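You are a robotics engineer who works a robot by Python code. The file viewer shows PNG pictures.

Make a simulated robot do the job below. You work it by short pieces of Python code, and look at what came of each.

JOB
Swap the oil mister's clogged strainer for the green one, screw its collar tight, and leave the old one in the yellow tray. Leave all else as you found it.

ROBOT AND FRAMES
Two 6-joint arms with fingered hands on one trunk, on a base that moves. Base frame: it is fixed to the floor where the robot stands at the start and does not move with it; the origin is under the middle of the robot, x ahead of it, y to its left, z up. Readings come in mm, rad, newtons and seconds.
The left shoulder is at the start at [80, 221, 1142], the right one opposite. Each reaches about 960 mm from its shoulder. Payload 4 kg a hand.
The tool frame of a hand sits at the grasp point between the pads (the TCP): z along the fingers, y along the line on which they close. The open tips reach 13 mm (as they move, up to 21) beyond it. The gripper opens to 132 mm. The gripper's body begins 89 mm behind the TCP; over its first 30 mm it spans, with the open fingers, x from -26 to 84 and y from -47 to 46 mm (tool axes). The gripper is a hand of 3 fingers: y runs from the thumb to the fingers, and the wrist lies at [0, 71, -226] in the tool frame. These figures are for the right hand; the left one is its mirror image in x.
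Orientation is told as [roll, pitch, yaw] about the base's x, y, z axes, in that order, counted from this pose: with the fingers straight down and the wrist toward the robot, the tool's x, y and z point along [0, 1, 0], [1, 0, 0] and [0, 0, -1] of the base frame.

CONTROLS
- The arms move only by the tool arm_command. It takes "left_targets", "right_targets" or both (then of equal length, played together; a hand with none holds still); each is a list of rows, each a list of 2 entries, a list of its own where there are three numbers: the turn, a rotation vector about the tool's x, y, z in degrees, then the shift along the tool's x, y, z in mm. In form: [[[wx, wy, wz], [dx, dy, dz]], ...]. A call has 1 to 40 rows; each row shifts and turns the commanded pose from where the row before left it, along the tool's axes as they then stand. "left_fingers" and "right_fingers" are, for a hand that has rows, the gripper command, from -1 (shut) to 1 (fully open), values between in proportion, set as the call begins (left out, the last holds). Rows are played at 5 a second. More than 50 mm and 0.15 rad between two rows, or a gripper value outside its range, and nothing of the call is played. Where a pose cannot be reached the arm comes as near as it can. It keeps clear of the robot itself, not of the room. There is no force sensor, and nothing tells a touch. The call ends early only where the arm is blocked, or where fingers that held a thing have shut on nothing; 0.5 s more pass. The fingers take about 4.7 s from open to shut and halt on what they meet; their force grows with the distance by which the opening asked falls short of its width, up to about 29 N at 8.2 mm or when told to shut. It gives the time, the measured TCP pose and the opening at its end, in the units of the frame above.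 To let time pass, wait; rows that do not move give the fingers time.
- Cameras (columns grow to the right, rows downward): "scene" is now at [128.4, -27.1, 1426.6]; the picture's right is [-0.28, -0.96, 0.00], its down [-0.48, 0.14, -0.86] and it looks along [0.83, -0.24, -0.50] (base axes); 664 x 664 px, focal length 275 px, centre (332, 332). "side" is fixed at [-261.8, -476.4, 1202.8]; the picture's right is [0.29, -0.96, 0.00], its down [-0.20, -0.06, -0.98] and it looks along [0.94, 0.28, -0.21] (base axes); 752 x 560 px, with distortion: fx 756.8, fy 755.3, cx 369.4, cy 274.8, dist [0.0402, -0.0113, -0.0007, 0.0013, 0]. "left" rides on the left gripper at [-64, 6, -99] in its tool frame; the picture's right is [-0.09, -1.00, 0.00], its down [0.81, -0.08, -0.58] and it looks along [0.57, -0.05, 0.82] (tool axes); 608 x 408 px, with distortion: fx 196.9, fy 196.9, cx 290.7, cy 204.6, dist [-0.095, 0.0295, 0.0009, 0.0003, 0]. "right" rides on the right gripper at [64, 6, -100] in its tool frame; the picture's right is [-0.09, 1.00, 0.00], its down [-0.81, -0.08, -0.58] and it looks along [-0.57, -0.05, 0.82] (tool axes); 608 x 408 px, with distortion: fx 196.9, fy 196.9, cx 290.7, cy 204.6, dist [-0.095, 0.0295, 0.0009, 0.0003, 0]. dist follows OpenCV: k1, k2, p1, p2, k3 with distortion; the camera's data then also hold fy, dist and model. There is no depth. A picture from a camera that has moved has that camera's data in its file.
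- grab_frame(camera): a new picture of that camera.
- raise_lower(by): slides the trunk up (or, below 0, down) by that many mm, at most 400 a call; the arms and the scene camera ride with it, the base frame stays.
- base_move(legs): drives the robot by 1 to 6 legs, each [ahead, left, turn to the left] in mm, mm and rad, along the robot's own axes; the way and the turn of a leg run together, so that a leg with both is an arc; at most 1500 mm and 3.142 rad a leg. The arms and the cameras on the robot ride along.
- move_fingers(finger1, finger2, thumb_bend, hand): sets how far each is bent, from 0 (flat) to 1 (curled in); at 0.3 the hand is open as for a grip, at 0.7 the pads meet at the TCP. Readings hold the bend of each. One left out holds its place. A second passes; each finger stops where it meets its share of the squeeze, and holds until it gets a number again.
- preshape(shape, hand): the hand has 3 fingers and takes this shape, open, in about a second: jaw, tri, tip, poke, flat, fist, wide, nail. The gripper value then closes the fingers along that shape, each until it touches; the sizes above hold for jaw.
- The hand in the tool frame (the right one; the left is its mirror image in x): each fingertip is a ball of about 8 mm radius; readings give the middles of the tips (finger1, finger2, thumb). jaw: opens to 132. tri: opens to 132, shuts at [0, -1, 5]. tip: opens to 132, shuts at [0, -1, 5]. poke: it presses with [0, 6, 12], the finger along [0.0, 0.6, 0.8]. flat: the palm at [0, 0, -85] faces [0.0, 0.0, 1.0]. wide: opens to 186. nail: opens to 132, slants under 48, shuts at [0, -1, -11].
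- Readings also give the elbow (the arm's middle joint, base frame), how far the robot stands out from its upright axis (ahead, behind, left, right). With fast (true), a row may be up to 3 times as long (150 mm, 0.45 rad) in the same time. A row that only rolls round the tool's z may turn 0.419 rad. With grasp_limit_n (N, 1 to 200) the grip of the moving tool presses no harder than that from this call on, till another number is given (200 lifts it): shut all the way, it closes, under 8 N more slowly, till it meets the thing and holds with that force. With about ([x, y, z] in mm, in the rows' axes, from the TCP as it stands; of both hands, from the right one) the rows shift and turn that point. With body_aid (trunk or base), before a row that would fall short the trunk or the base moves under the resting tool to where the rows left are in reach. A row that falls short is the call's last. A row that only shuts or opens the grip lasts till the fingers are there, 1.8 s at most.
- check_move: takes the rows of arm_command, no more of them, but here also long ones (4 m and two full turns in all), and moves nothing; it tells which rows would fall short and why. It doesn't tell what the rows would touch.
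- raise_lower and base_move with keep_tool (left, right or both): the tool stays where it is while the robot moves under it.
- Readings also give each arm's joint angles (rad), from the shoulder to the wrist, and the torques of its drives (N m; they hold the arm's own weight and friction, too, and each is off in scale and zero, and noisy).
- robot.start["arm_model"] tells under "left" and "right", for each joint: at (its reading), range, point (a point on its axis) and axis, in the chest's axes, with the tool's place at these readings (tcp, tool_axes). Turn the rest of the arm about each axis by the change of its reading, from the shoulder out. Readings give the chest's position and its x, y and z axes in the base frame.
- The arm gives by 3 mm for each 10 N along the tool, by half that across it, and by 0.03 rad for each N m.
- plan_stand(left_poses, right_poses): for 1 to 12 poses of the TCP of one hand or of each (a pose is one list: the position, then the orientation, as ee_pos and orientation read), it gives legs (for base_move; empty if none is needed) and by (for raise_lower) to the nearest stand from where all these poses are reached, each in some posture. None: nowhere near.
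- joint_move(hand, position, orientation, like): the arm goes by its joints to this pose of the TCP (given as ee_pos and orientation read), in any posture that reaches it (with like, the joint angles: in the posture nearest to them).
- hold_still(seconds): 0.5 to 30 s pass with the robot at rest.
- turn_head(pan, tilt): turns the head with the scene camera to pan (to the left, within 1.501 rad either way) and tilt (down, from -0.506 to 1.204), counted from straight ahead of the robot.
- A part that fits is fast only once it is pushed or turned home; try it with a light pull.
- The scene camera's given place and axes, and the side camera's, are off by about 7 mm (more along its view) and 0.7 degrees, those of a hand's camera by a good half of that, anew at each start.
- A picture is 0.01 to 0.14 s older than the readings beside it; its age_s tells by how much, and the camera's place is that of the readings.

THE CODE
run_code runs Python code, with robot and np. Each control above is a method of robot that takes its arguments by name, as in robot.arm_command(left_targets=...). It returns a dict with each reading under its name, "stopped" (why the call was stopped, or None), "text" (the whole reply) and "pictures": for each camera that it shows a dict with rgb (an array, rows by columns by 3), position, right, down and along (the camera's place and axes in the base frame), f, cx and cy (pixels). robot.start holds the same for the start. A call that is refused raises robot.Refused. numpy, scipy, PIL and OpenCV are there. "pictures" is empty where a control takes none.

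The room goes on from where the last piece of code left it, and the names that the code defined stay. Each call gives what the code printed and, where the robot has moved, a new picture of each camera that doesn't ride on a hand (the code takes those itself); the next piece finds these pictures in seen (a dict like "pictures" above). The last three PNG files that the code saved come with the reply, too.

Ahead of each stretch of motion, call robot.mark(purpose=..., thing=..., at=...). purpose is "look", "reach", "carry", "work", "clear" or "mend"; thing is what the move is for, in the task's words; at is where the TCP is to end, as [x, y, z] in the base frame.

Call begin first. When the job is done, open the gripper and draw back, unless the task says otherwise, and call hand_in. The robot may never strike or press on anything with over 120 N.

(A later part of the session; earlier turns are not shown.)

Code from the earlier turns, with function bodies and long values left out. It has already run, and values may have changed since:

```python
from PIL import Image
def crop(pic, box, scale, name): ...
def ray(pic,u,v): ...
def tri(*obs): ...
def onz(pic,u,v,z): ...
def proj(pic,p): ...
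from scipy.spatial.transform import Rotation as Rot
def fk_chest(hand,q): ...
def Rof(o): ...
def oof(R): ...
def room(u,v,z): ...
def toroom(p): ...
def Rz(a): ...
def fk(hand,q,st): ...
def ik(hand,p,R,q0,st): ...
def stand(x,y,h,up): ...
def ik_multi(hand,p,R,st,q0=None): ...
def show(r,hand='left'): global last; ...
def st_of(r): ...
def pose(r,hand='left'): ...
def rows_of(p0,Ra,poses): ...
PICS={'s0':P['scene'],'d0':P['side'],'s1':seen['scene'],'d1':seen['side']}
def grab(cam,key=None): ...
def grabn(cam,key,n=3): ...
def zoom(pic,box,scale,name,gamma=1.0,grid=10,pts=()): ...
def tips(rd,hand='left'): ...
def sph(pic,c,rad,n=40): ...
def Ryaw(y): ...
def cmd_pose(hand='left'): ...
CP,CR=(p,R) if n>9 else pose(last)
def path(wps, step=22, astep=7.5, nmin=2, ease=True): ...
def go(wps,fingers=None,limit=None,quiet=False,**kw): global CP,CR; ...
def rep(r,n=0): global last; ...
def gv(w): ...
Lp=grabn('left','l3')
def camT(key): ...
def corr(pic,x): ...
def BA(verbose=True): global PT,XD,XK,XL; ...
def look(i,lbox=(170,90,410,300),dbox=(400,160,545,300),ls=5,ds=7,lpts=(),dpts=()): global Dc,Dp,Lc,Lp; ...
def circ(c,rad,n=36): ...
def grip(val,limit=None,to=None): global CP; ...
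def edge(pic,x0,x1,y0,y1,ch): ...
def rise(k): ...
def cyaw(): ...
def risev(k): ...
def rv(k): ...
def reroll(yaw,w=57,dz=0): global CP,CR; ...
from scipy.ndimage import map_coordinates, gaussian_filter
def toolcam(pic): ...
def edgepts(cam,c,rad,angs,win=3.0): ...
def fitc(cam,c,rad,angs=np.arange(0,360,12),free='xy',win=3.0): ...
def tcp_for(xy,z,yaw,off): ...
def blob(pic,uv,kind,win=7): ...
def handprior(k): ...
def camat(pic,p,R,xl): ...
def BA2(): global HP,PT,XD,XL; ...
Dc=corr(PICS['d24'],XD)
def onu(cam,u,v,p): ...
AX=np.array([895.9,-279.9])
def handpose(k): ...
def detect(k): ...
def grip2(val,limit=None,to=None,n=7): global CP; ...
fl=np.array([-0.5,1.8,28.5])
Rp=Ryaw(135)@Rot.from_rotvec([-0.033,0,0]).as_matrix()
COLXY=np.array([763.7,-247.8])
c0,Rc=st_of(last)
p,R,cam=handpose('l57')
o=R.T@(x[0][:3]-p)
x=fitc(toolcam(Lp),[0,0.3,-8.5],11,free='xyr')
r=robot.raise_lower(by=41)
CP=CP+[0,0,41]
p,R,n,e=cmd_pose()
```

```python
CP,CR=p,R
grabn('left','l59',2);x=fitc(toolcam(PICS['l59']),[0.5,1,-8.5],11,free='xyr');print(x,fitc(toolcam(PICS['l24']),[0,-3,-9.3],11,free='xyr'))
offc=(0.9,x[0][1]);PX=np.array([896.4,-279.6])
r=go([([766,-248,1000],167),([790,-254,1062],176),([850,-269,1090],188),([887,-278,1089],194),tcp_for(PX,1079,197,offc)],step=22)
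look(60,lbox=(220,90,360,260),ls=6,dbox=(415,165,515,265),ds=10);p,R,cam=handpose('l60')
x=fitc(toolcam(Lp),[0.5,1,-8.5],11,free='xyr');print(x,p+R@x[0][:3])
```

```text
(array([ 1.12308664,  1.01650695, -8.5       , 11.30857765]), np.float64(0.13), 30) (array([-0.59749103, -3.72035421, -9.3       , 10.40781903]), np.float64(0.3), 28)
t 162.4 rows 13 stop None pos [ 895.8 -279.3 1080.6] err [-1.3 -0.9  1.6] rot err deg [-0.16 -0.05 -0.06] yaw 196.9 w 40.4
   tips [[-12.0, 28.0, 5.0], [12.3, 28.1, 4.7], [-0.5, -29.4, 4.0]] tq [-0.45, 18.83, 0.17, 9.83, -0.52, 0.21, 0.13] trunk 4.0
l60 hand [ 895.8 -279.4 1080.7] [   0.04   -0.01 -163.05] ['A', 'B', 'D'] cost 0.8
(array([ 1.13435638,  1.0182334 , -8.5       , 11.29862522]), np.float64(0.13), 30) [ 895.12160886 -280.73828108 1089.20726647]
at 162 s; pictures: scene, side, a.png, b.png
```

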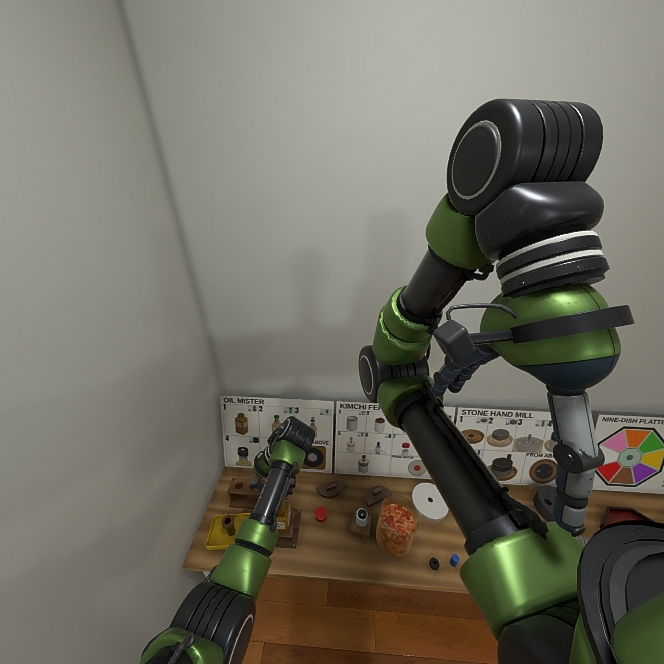

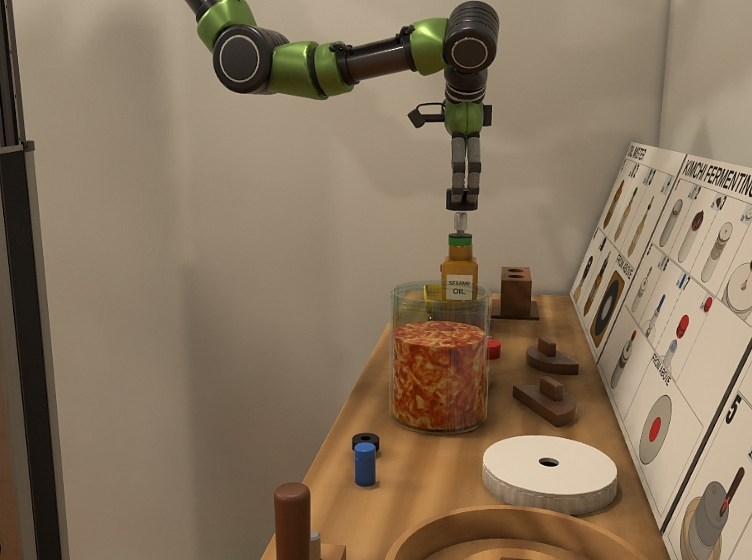

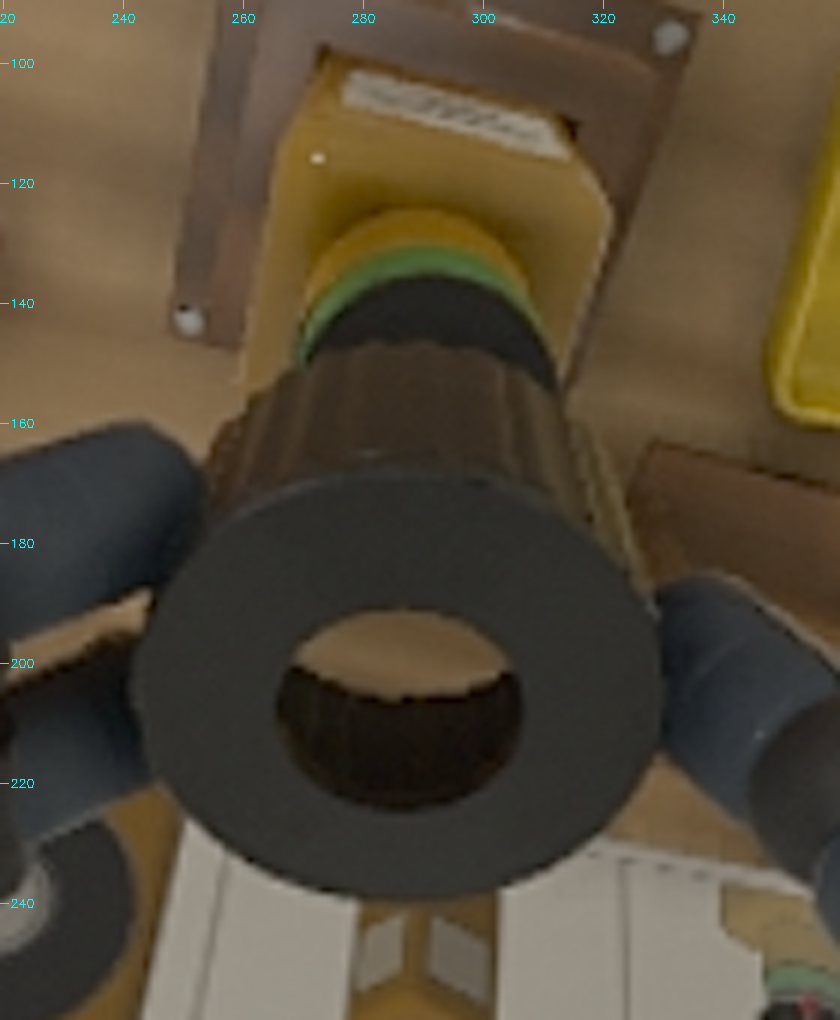

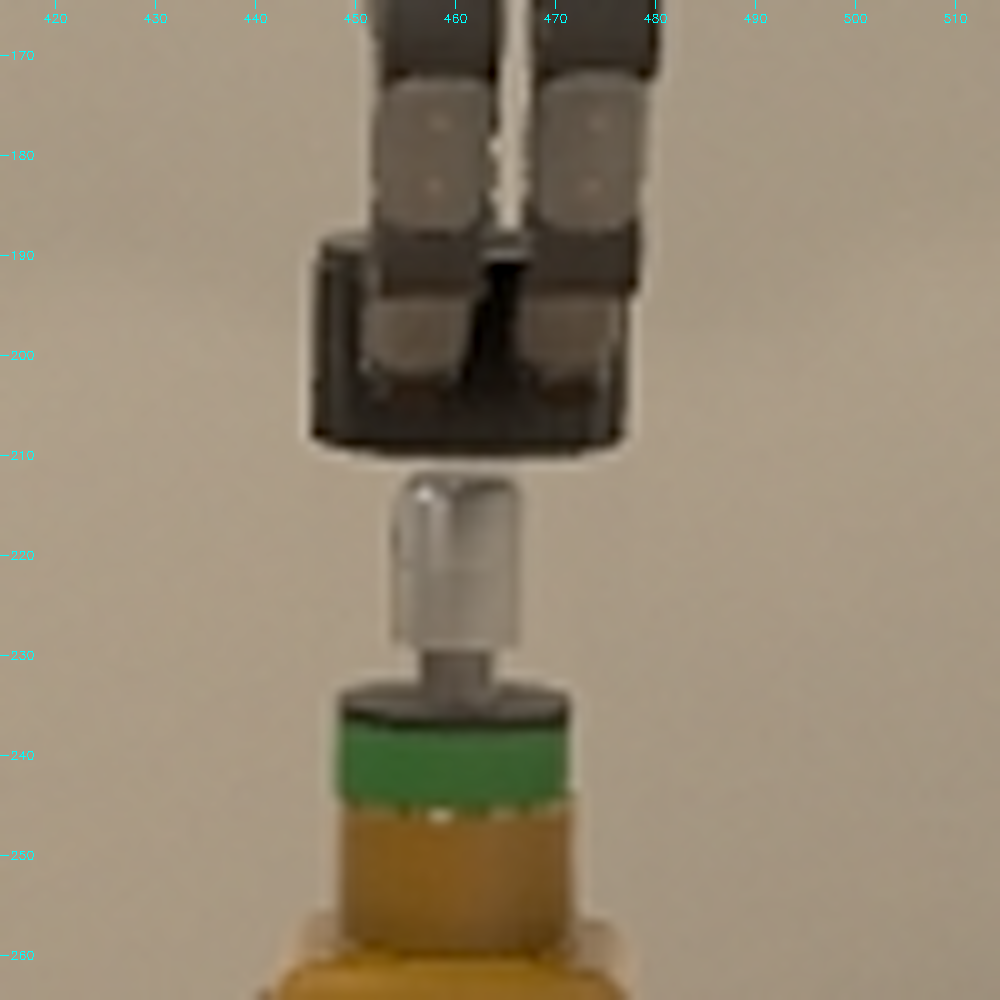

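```python
PX2=PX+[0.9,0.7]
r=go([tcp_for(PX2,1050,209,offc)],step=8)
look(61,lbox=(220,90,360,260),ls=6,dbox=(415,175,515,275),ds=10);p,R,cam=handpose('l61')
x=fitc(toolcam(Lp),[1,1,-8.5],24,np.arange(-80,81,8),free='xy');print(x,p+R@np.array([1.1,1,-8.5]))
print('pump top',fitc(cam,[*PX,1052.8],8.2,np.arange(200,370,8),free='xy'))
```

```text
t 163.8 rows 5 stop None pos [ 897.8 -277.8 1051.2] err [ 0.  -0.2  1.2] rot err deg [ 0.29 -0.17 -0.26] yaw 208.7 w 40.4
   tips [[-12.0, 28.0, 5.0], [12.3, 28.1, 4.7], [-0.5, -29.4, 4.0]] tq [-0.44, 20.53, 0.73, 8.8, -0.34, -0.03, 0.15] trunk 4.0
l61 hand [ 898.  -278.2 1050.8] [  -0.09    0.3  -151.35] ['A', 'B', 'D', 'hole'] cost 0.6
(array([ 1.09904227,  0.89002383, -8.5       , 24.        ]), np.float64(0.1), 20) [ 897.63515092 -279.67429908 1059.3212074 ]
pump top (array([ 897.42483881, -279.01132426, 1052.8       ,    8.2       ]), np.float64(0.09), 22)
at 164 s; pictures: scene, side, a.png, b.png
```

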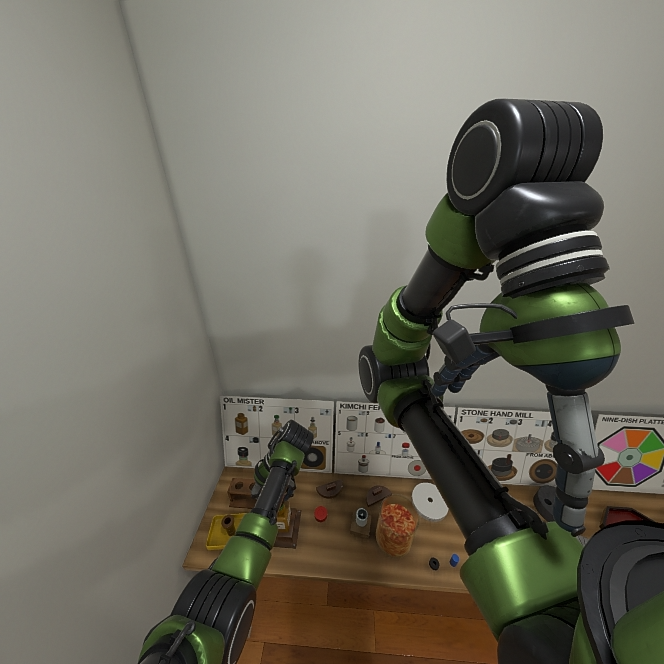

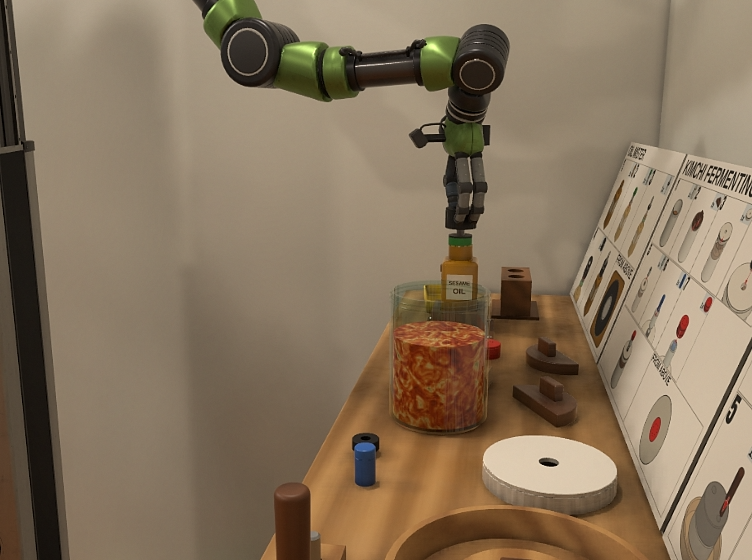

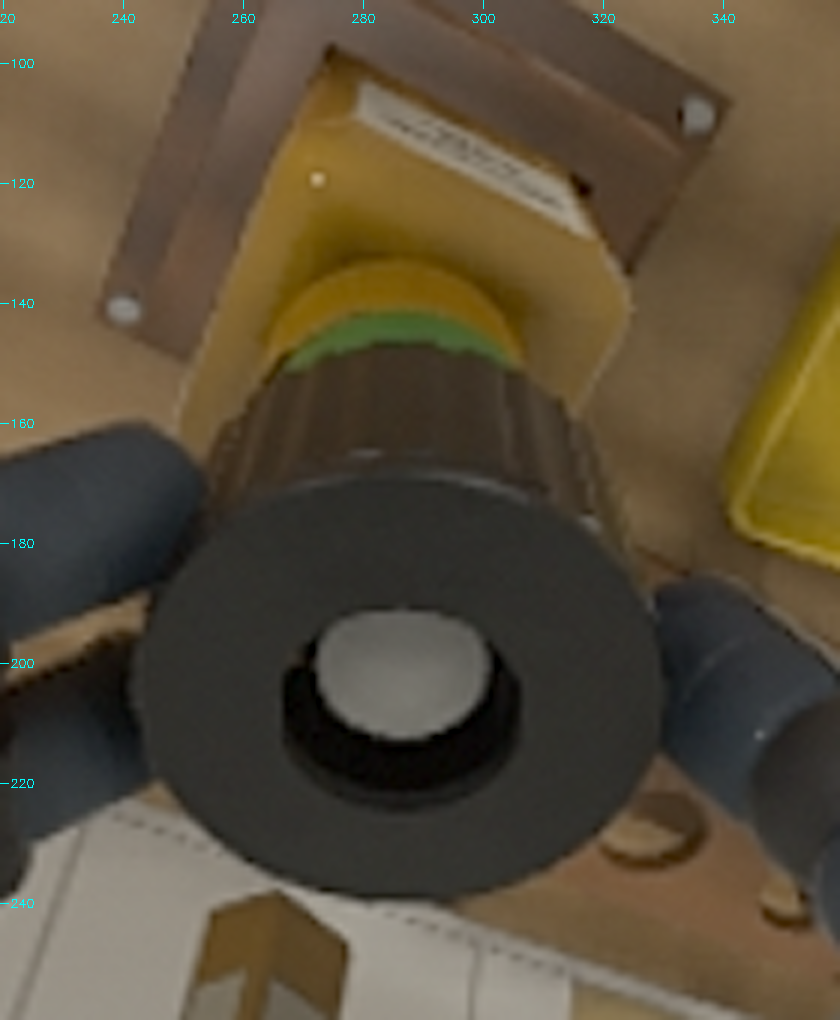

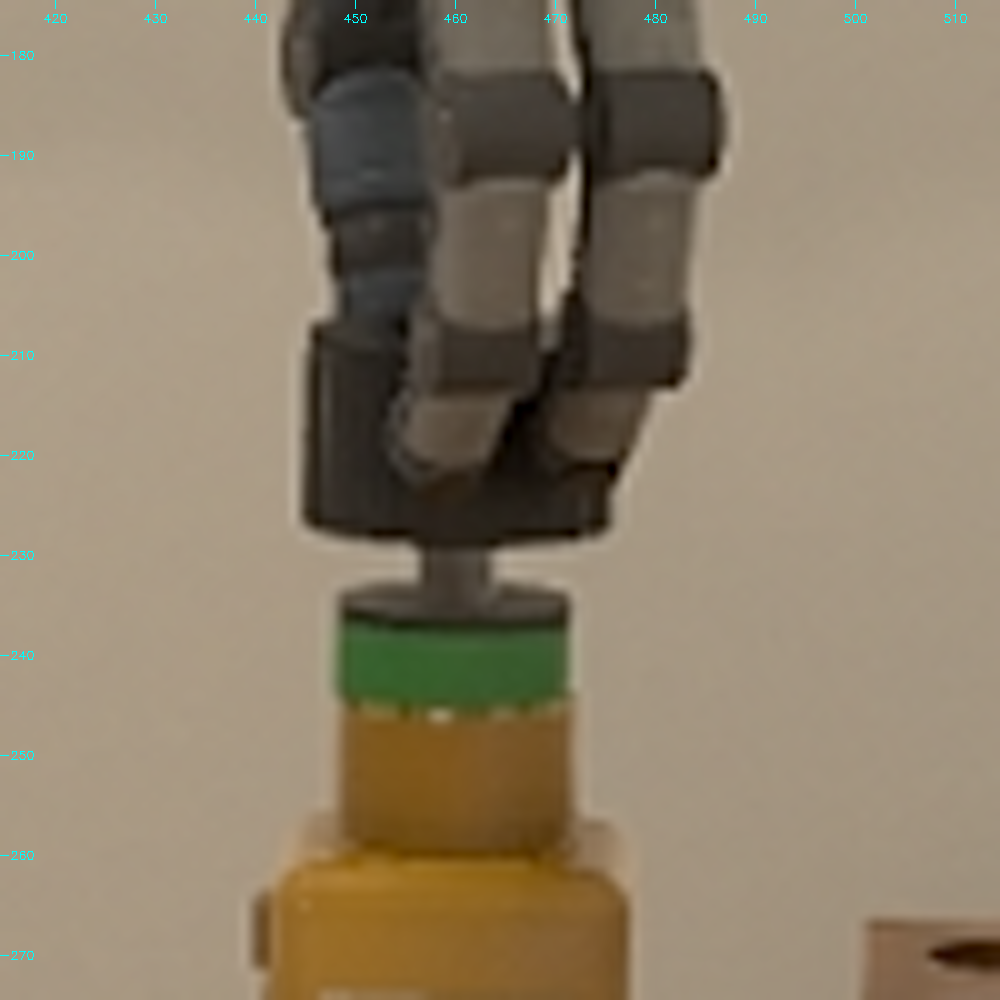

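```python
r=go([tcp_for(PX+[0.5,0.7],1038,215,offc),tcp_for(PX+[-0.2,0.3],1024,223,offc),tcp_for(PX+[-0.4,0.1],1015.3,226,offc)],step=5)
look(62,lbox=(220,90,360,280),ls=6,dbox=(415,190,515,290),ds=10);p,R,cam=handpose('l62');rv('d62');print(r['left_joint angles'])
```

```text
t 165.8 rows 8 stop None pos [ 896.  -279.2 1017.3] err [-0.1 -1.1  2. ] rot err deg [ 0.09 -0.24 -0.07] yaw 225.9 w 40.6
   tips [[-12.0, 28.0, 5.0], [12.3, 28.1, 4.7], [-0.5, -29.4, 4.0]] tq [-0.49, 19.59, 0.83, 6.78, 0.07, -0.22, 0.09] trunk 4.0
l62 hand [ 896.  -278.8 1017.3] [   0.05    0.23 -134.11] ['A', 'B', 'D', 'hole'] cost 0.8
d62 collar 5.98 bottle -0.01 gap 5.99
[-0.497, 0.681, 0.0, 0.792, -0.49, -1.983, -0.81]
at 166 s; pictures: scene, side, a.png, b.png
```

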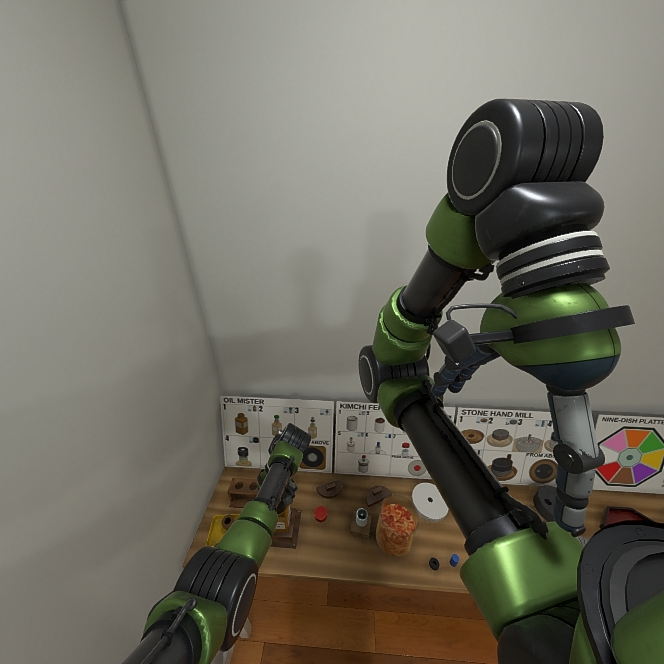

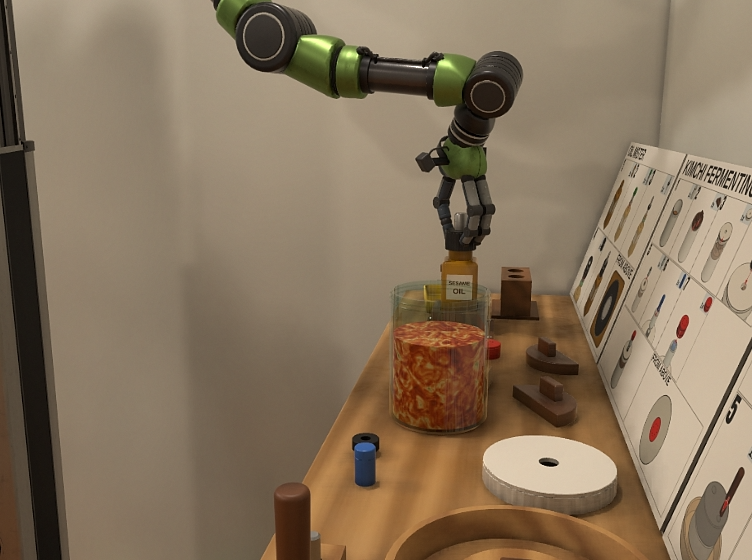

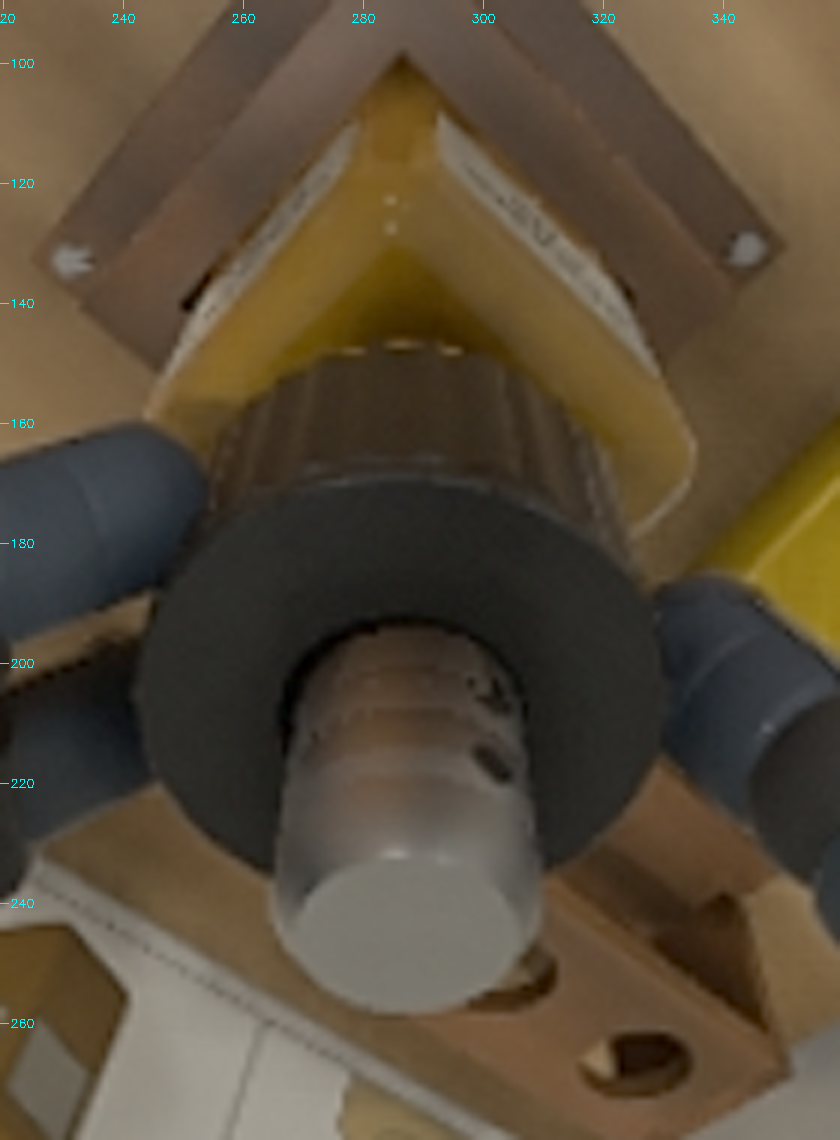

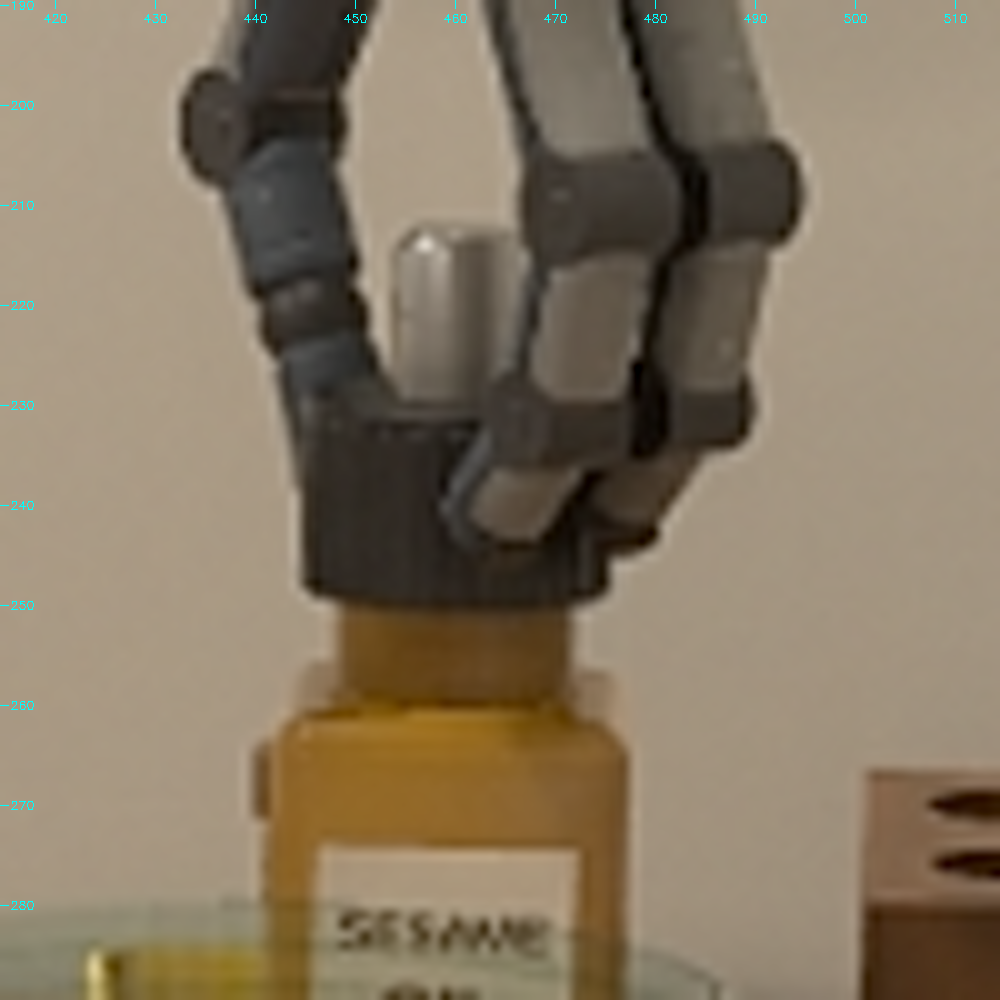

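```python
robot.mark(purpose='work',thing="oil mister's collar",at=[896,-280,1015])
AX2=np.array([895.9,-279.7])
r=go([tcp_for(AX2,1015.3-0.25*i,226-30*i,offc) for i in (1,2,3,4)]);TIN=120
look(63,lbox=(220,90,360,280),ls=6,dbox=(415,190,515,290),ds=10);p,R,cam=handpose('l63');rv('d63');print(r['left_joint angles'])
```

```text
t 169.8 rows 18 stop None pos [ 897.1 -280.1 1015.2] err [0.1 0.3 0.9] rot err deg [0.17 0.05 0.4 ] yaw 106.4 w 40.6
   tips [[-12.0, 28.0, 5.0], [12.3, 28.1, 4.7], [-0.5, -29.4, 4.0]] tq [-0.62, 13.02, 0.05, 7.87, 0.13, 0.74, 0.13] trunk 4.0
l63 hand [ 897.  -280.8 1015.5] [  0.07  -0.15 106.4 ] ['A', 'B', 'C', 'hole'] cost 3.7
d63 collar 4.82 bottle 0.04 gap 4.78
[-0.443, 0.288, 0.0, 1.417, -0.201, -1.035, -2.829]
at 170 s; pictures: scene, side, a.png, b.png
```

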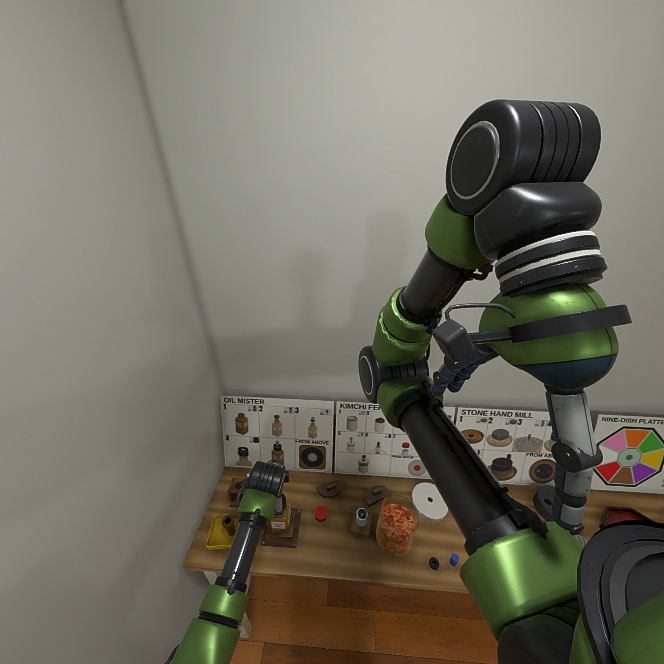

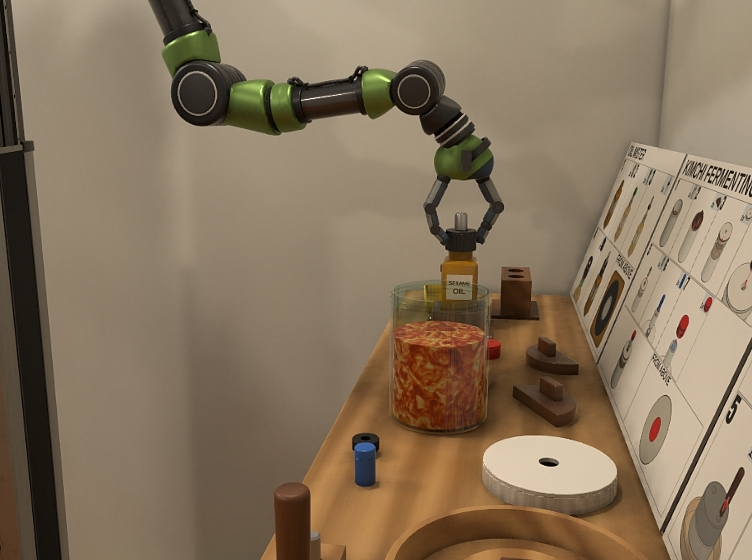

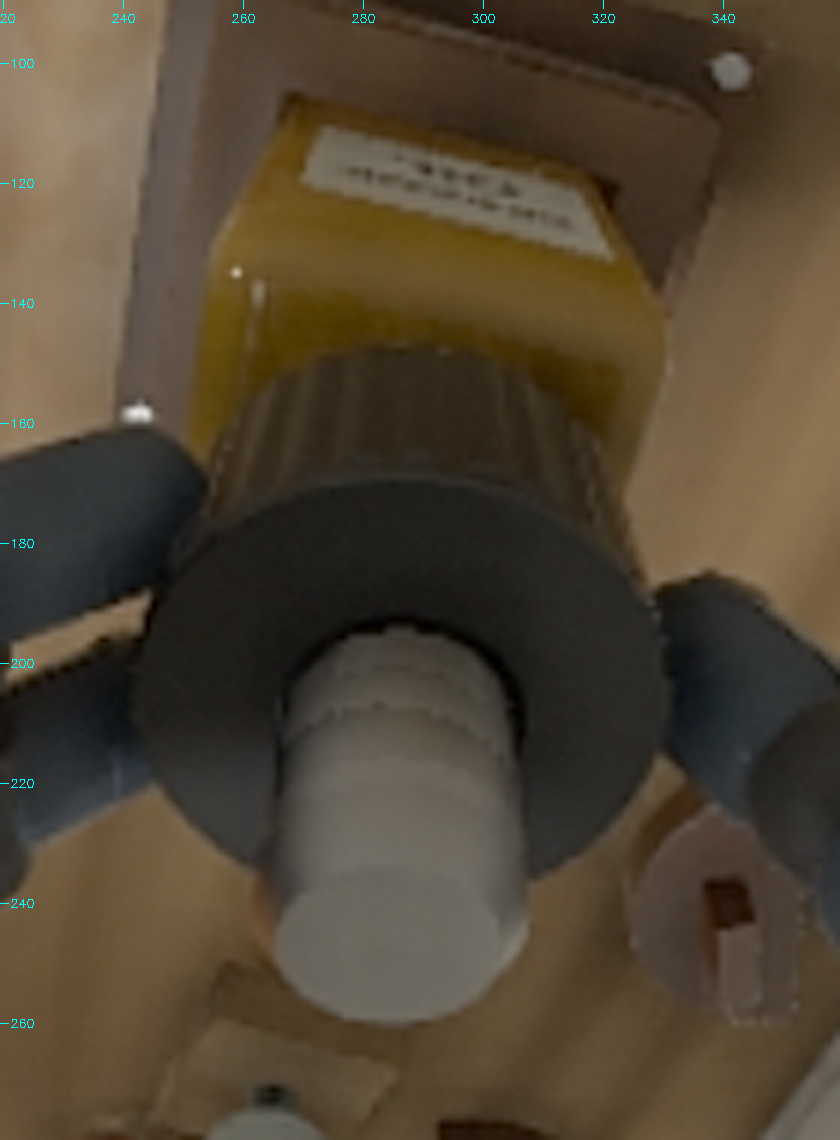

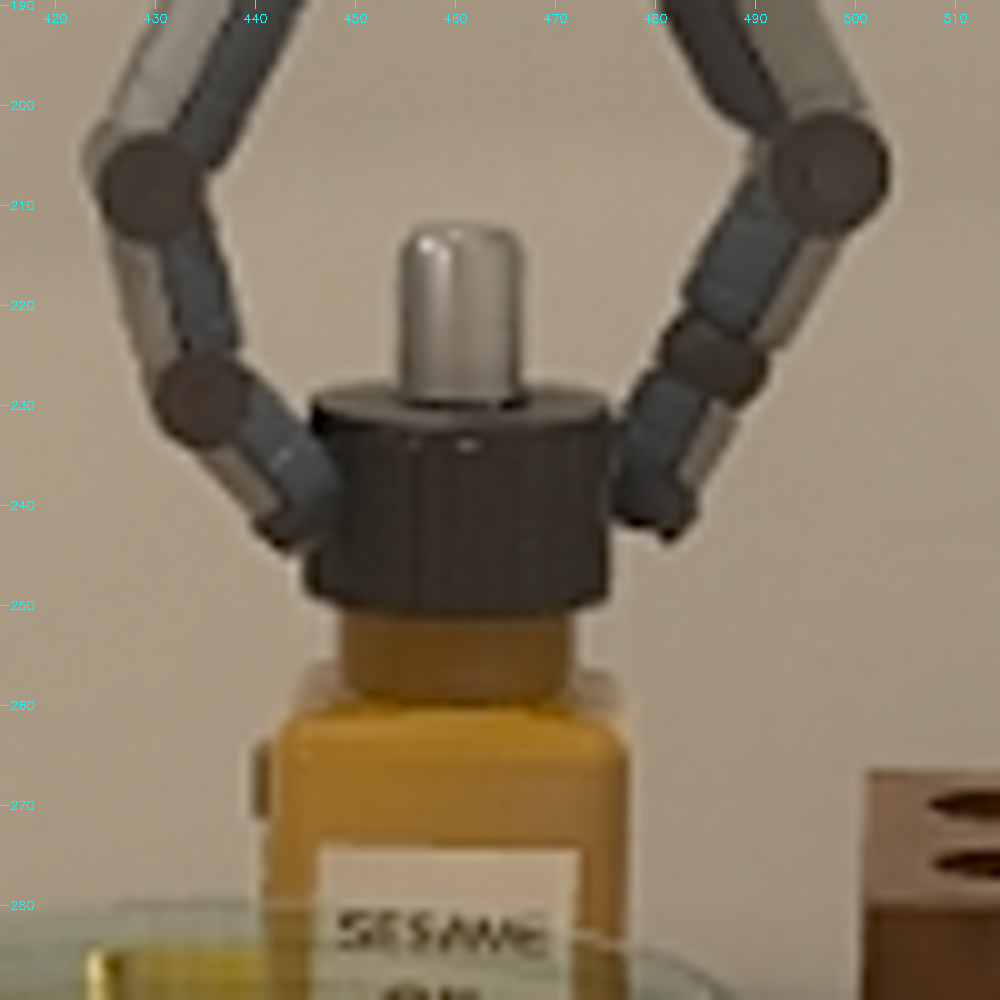

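```python
def yoff(r):
    t=np.array(r['left_fingertips']);return float(((t[0,1]+t[1,1])/2+t[2,1])/2+1.7)
def turn(y0,y1,z0,off,press=0.4,**kw):
    n=max(1,int(round((y0-y1)/30)))
    return go([tcp_for(AX2,z0-press-(y0-y)/120,y,off) for y in np.linspace(y0,y1,n+1)[1:]],**kw)
gap=4.78
for i in range(4):
    z=1011.3+6-TIN/120
    robot.mark(purpose='work',thing="oil mister's collar",at=[896,-280,round(z-1.4)])
    r=reroll(223,w=58)
    r=grip2(-1,limit=14,to=[AX2[0],AX2[1],z],n=2)
    grabn('left','li%da'%i,1)
    r=turn(223,103,z,(0,yoff(r)));TIN+=120
    look('i%d'%i,lbox=(220,90,360,280),ls=6,dbox=(415,190,515,290),ds=10);c,b=rv('di%d'%i)
    ye=np.degrees(r['left_orientation'][2])%360-103
    print('TIN',TIN,'yaw err',round(ye,2))
    if r['stopped'] or ye>1.2 or gap-(c-b)<0.4: break
    gap=c-b
```

```text
t 172.9 rows 8 stop None pos [ 896.8 -279.3 1013.9] err [-0.2  1.1 -0.4] rot err deg [-0.04 -0.12 -0.05] yaw 222.9 w 57.1
   tips [[-12.3, 37.0, 4.5], [12.2, 37.1, 5.3], [-0.1, -38.1, 3.9]] tq [0.16, 21.38, 0.34, 8.48, -0.17, -0.19, 0.18] trunk 4.0
t 174.2 rows 3 stop None pos [ 897.2 -279.1 1015.6] err [ 1.3  0.6 -0.7] rot err deg [-0.12 -0.04 -0.11] yaw 222.9 w 40.8
   tips [[-12.3, 27.7, 5.2], [12.1, 28.1, 4.6], [0.4, -28.4, 3.6]] tq [-0.27, 21.03, 0.08, 9.31, -0.34, -0.12, 0.21] trunk 4.0
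t 178.2 rows 17 stop None pos [ 898.  -280.4 1016. ] err [1.8 0.7 1.1] rot err deg [ 0.17  0.04 -0.04] yaw 103.0 w 40.7
   tips [[-12.3, 27.7, 5.2], [12.1, 28.1, 4.6], [0.4, -28.4, 3.6]] tq [0.61, 13.6, 0.1, 8.15, -0.24, 0.49, -0.02] trunk 4.0
di0 collar 3.64 bottle 0.28 gap 3.37
TIN 240 yaw err -0.04
t 181.2 rows 8 stop None pos [ 896.4 -281.2 1014.7] err [ 0.2 -0.1 -0.2] rot err deg [0.13 0.12 0.12] yaw 223.1 w 57.6
   tips [[-12.3, 36.9, 3.9], [12.6, 36.8, 5.5], [0.4, -37.2, 4.3]] tq [-0.15, 21.22, 0.48, 8.84, -0.51, -0.26, 0.17] trunk 4.0
t 183.2 rows 3 stop None pos [ 896.2 -280.1 1014. ] err [ 0.3 -0.4 -1.3] rot err deg [0.13 0.12 0.12] yaw 223.1 w 41.2
   tips [[-11.8, 25.5, 4.2], [12.5, 25.3, 3.9], [0.9, -30.3, 2.7]] tq [-0.58, 19.9, 0.13, 8.56, -0.29, -0.57, -0.01] trunk 4.0
t 187.4 rows 17 stop None pos [ 895.6 -278.1 1012.9] err [-0.1  0.9 -1. ] rot err deg [ 0.07 -0.04 -0.04] yaw 103.0 w 41.4
   tips [[-11.8, 25.5, 4.2], [12.5, 25.3, 3.9], [0.9, -30.3, 2.7]] tq [-1.11, 14.85, -0.07, 9.4, -0.29, 0.25, 0.04] trunk 4.0
di1 collar 3.06 bottle 0.83 gap 2.23
TIN 360 yaw err -0.04
t 190.4 rows 8 stop None pos [ 896.  -277.1 1012.7] err [ 0.3  1.9 -1.2] rot err deg [ 0.2  -0.13 -0.05] yaw 222.9 w 57.5
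   tips [[-11.8, 36.8, 4.7], [12.6, 37.2, 4.6], [-0.1, -38.7, 3.7]] tq [-0.13, 21.16, 0.23, 8.65, -0.26, -0.15, 0.07] trunk 4.0
t 192.9 rows 3 stop None pos [ 895.2 -279.7 1012.1] err [-0.7  0.  -2.2] rot err deg [ 0.2  -0.13 -0.05] yaw 222.9 w 39.6
   tips [[-12.3, 28.4, 5.7], [12.8, 27.9, 5.2], [-0.8, -27.7, 4.1]] tq [-1.13, 23.57, 0.45, 9.66, -0.58, -0.29, 0.21] trunk 4.0
t 196.8 rows 17 stop None pos [ 896.  -280.4 1013. ] err [-0.3  1.2  0.1] rot err deg [-0.1  -0.08 -0.1 ] yaw 102.9 w 38.9
   tips [[-12.3, 28.4, 5.7], [12.8, 27.9, 5.2], [-0.8, -27.7, 4.1]] tq [0.06, 17.03, 0.29, 10.25, -0.18, 0.83, -0.02] trunk 4.0
di2 collar 2.07 bottle 0.63 gap 1.44
TIN 480 yaw err -0.1
t 200.6 rows 8 stop None pos [ 896.4 -281.3 1011.2] err [ 0.1  0.3 -1.7] rot err deg [-0.   -0.08 -0.11] yaw 222.9 w 57.9
   tips [[-11.5, 36.6, 5.5], [12.1, 36.8, 6.7], [-0.4, -38.6, 4.1]] tq [-1.02, 21.4, -0.16, 8.57, -0.2, -0.2, 0.24] trunk 4.0
t 201.7 rows 3 stop None pos [ 895.3 -279.  1012.4] err [-0.6  0.7 -0.9] rot err deg [-0.   -0.08 -0.11] yaw 222.9 w 40.0
   tips [[-12.0, 27.8, 5.4], [11.9, 27.8, 5.1], [-0.1, -29.7, 4.1]] tq [-0.33, 20.26, 0.46, 8.75, -0.19, -0.17, 0.08] trunk 4.0
t 205.7 rows 17 stop None pos [ 896.2 -279.8 1010. ] err [ 0.1  0.6 -1.9] rot err deg [-0.02 -0.18  0.02] yaw 103.0 w 40.1
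   tips [[-12.0, 27.8, 5.4], [12.5, 28.0, 5.0], [-0.1, -27.8, 4.4]] tq [-0.09, 15.54, 0.49, 10.8, 0.04, 0.84, 0.08] trunk 4.0
di3 collar 0.85 bottle 0.03 gap 0.82
TIN 600 yaw err 0.02
at 206 s; pictures: scene, side, a.png, b.png
```

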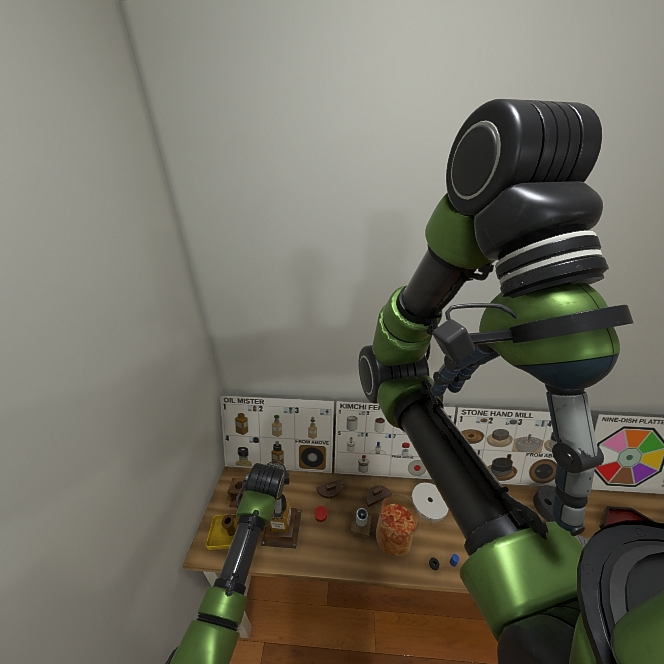

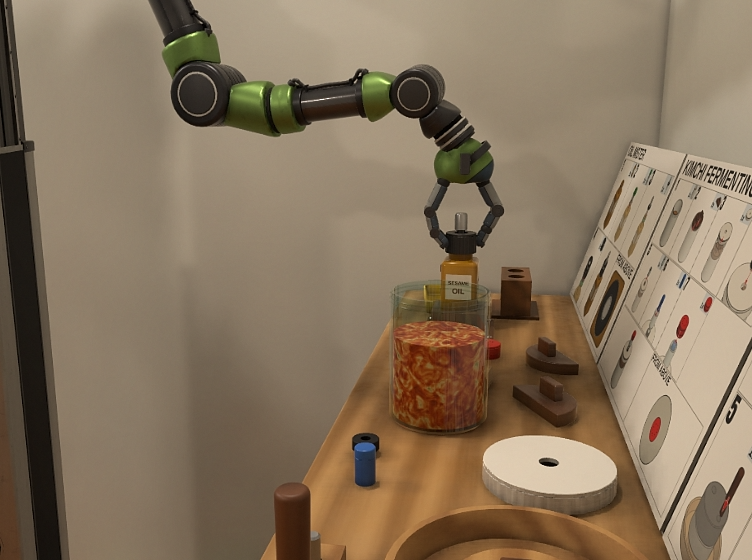

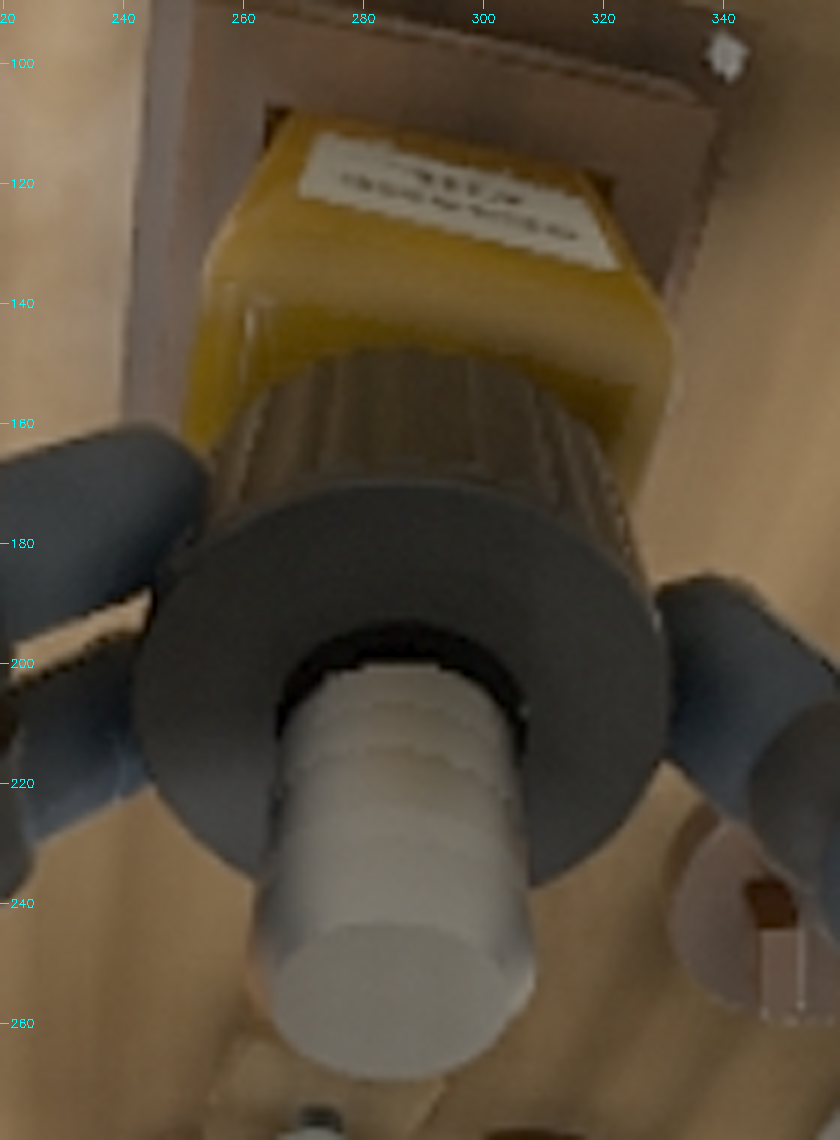

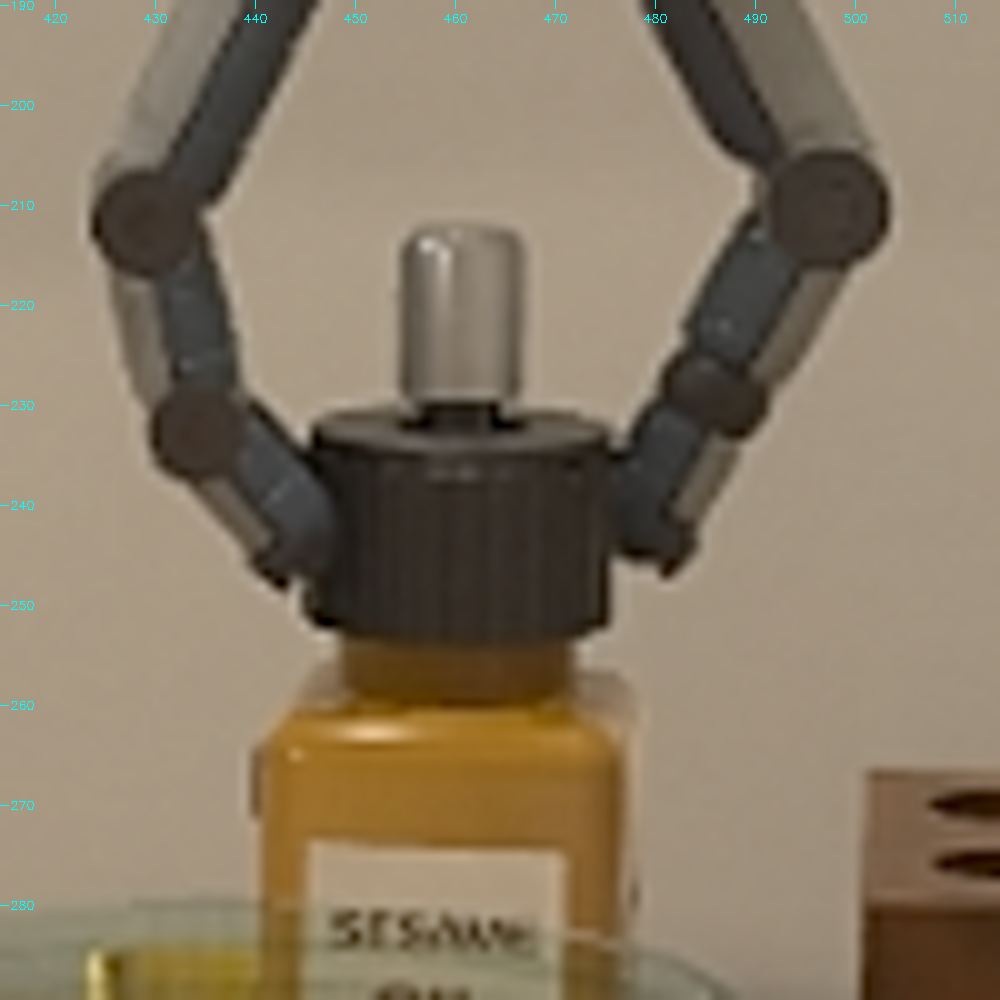

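```python
def ribs(k,off):
    T=toolcam(PICS[k]);x=fitc(T,[0.5,off,-8.5],24,np.r_[np.arange(50,95,6),np.arange(130,231,6),np.arange(265,311,6)],free='xy')[0]
    A=np.radians(np.arange(135,226,0.5));im=T['rgb'].astype(float).mean(2);out=[]
    for zz in np.arange(-3,17,2.):
        uv=proj(T,np.stack([x[0]+24*np.cos(A),x[1]+24*np.sin(A),0*A+zz],1));out.append(map_coordinates(im,[uv[:,1],uv[:,0]],order=3))
    s=np.mean(out,0);s=s/gaussian_filter(s,14)-1;return s
def ribimg(ks,off,name='c.png'):
    a=np.array([ribs(k,off) for k in ks]);a=np.clip(128+a/0.08*127,0,255).astype(np.uint8)
    Image.fromarray(np.kron(a,np.ones((50,6),np.uint8))).save(name)
z=1011.3+6-TIN/120
robot.mark(purpose='work',thing="oil mister's collar",at=[896,-280,1011])
r=reroll(223,w=58)
r=grip2(-1,limit=200,to=[AX2[0],AX2[1],z],n=4)
grabn('left','lt0',2);of=(0,yoff(r));KS=['lt0'];y=223
for j,yn in enumerate((143,125,113,103)):
    r=turn(y,yn,z-(223-y)/120,of,press=1.2);TIN+=y-yn;y=yn
    look('t%d'%(j+1),lbox=(220,90,360,280),ls=6,dbox=(415,190,515,290),ds=10);c,b=rv('dt%d'%(j+1));KS.append('lt%d'%(j+1))
    ye=np.degrees(r['left_orientation'][2])%360-y
    print('TIN',TIN,'yaw err',round(ye,2),'wrist torque',r['left_joint torques'][6])
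    if r['stopped'] or ye>0.9: break
ribimg(KS,of[1])
```

```text
t 208.8 rows 8 stop None pos [ 895.8 -282.5 1008.5] err [-0.3 -2.1 -3.4] rot err deg [ 0.08 -0.    0.12] yaw 223.1 w 57.3
   tips [[-11.4, 37.2, 4.6], [11.8, 37.5, 6.3], [0.3, -37.9, 4.7]] tq [-0.23, 21.77, -0.06, 8.47, -0.25, -0.2, 0.17] trunk 4.0
t 211.4 rows 5 stop None pos [ 895.2 -280.4 1009.2] err [-0.7 -0.7 -3.1] rot err deg [ 0.12  0.04 -0.11] yaw 222.9 w 39.1
   tips [[-12.2, 27.3, 5.3], [12.4, 27.0, 5.3], [0.2, -27.4, 3.2]] tq [-1.36, 22.54, 0.48, 9.99, -0.43, -0.36, 0.08] trunk 4.0
t 214.3 rows 12 stop None pos [ 898.1 -280.9 1008.6] err [ 0.9 -0.3 -1.8] rot err deg [0.3  0.21 0.18] yaw 143.2 w 39.4
   tips [[-12.2, 27.3, 5.3], [12.4, 27.0, 5.3], [0.2, -27.4, 3.2]] tq [-0.03, 19.18, 0.24, 10.92, -0.89, 0.8, -0.01] trunk 4.0
dt1 collar 0.98 bottle 0.57 gap 0.40
TIN 680 yaw err 0.18 wrist torque -0.01
t 215.7 rows 4 stop None pos [ 897.6 -280.6 1008.5] err [ 0.8  0.4 -1.8] rot err deg [0.47 0.12 0.19] yaw 125.2 w 39.4
   tips [[-12.2, 27.3, 5.3], [12.4, 27.0, 5.3], [0.2, -27.4, 3.2]] tq [-0.07, 19.04, 0.09, 11.01, -0.5, 0.77, 0.03] trunk 4.0
dt2 collar 0.82 bottle 0.73 gap 0.09
TIN 698 yaw err 0.19 wrist torque 0.03
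t 216.8 rows 3 stop None pos [ 895.4 -281.1 1007.6] err [-1.1  0.  -2.6] rot err deg [0.03 0.08 0.22] yaw 113.2 w 39.5
   tips [[-12.2, 27.3, 5.3], [12.4, 27.0, 5.3], [0.2, -27.4, 3.2]] tq [-0.1, 16.9, -0.32, 11.42, -0.37, 0.95, -0.01] trunk 4.0
dt3 collar 0.29 bottle 0.17 gap 0.13
TIN 710 yaw err 0.22 wrist torque -0.01
t 217.9 rows 3 stop None pos [ 896.5 -279.7 1008.4] err [ 0.2  1.5 -1.7] rot err deg [ 0.12 -0.03  0.19] yaw 103.2 w 39.4
   tips [[-12.2, 27.3, 5.3], [12.4, 27.0, 5.3], [0.2, -27.4, 3.2]] tq [-0.7, 17.84, 0.6, 12.05, -0.23, 0.93, 0.03] trunk 4.0
dt4 collar 0.75 bottle 0.93 gap -0.17
TIN 720 yaw err 0.19 wrist torque 0.03
at 218 s; pictures: scene, side, a.png, b.png, c.png
```

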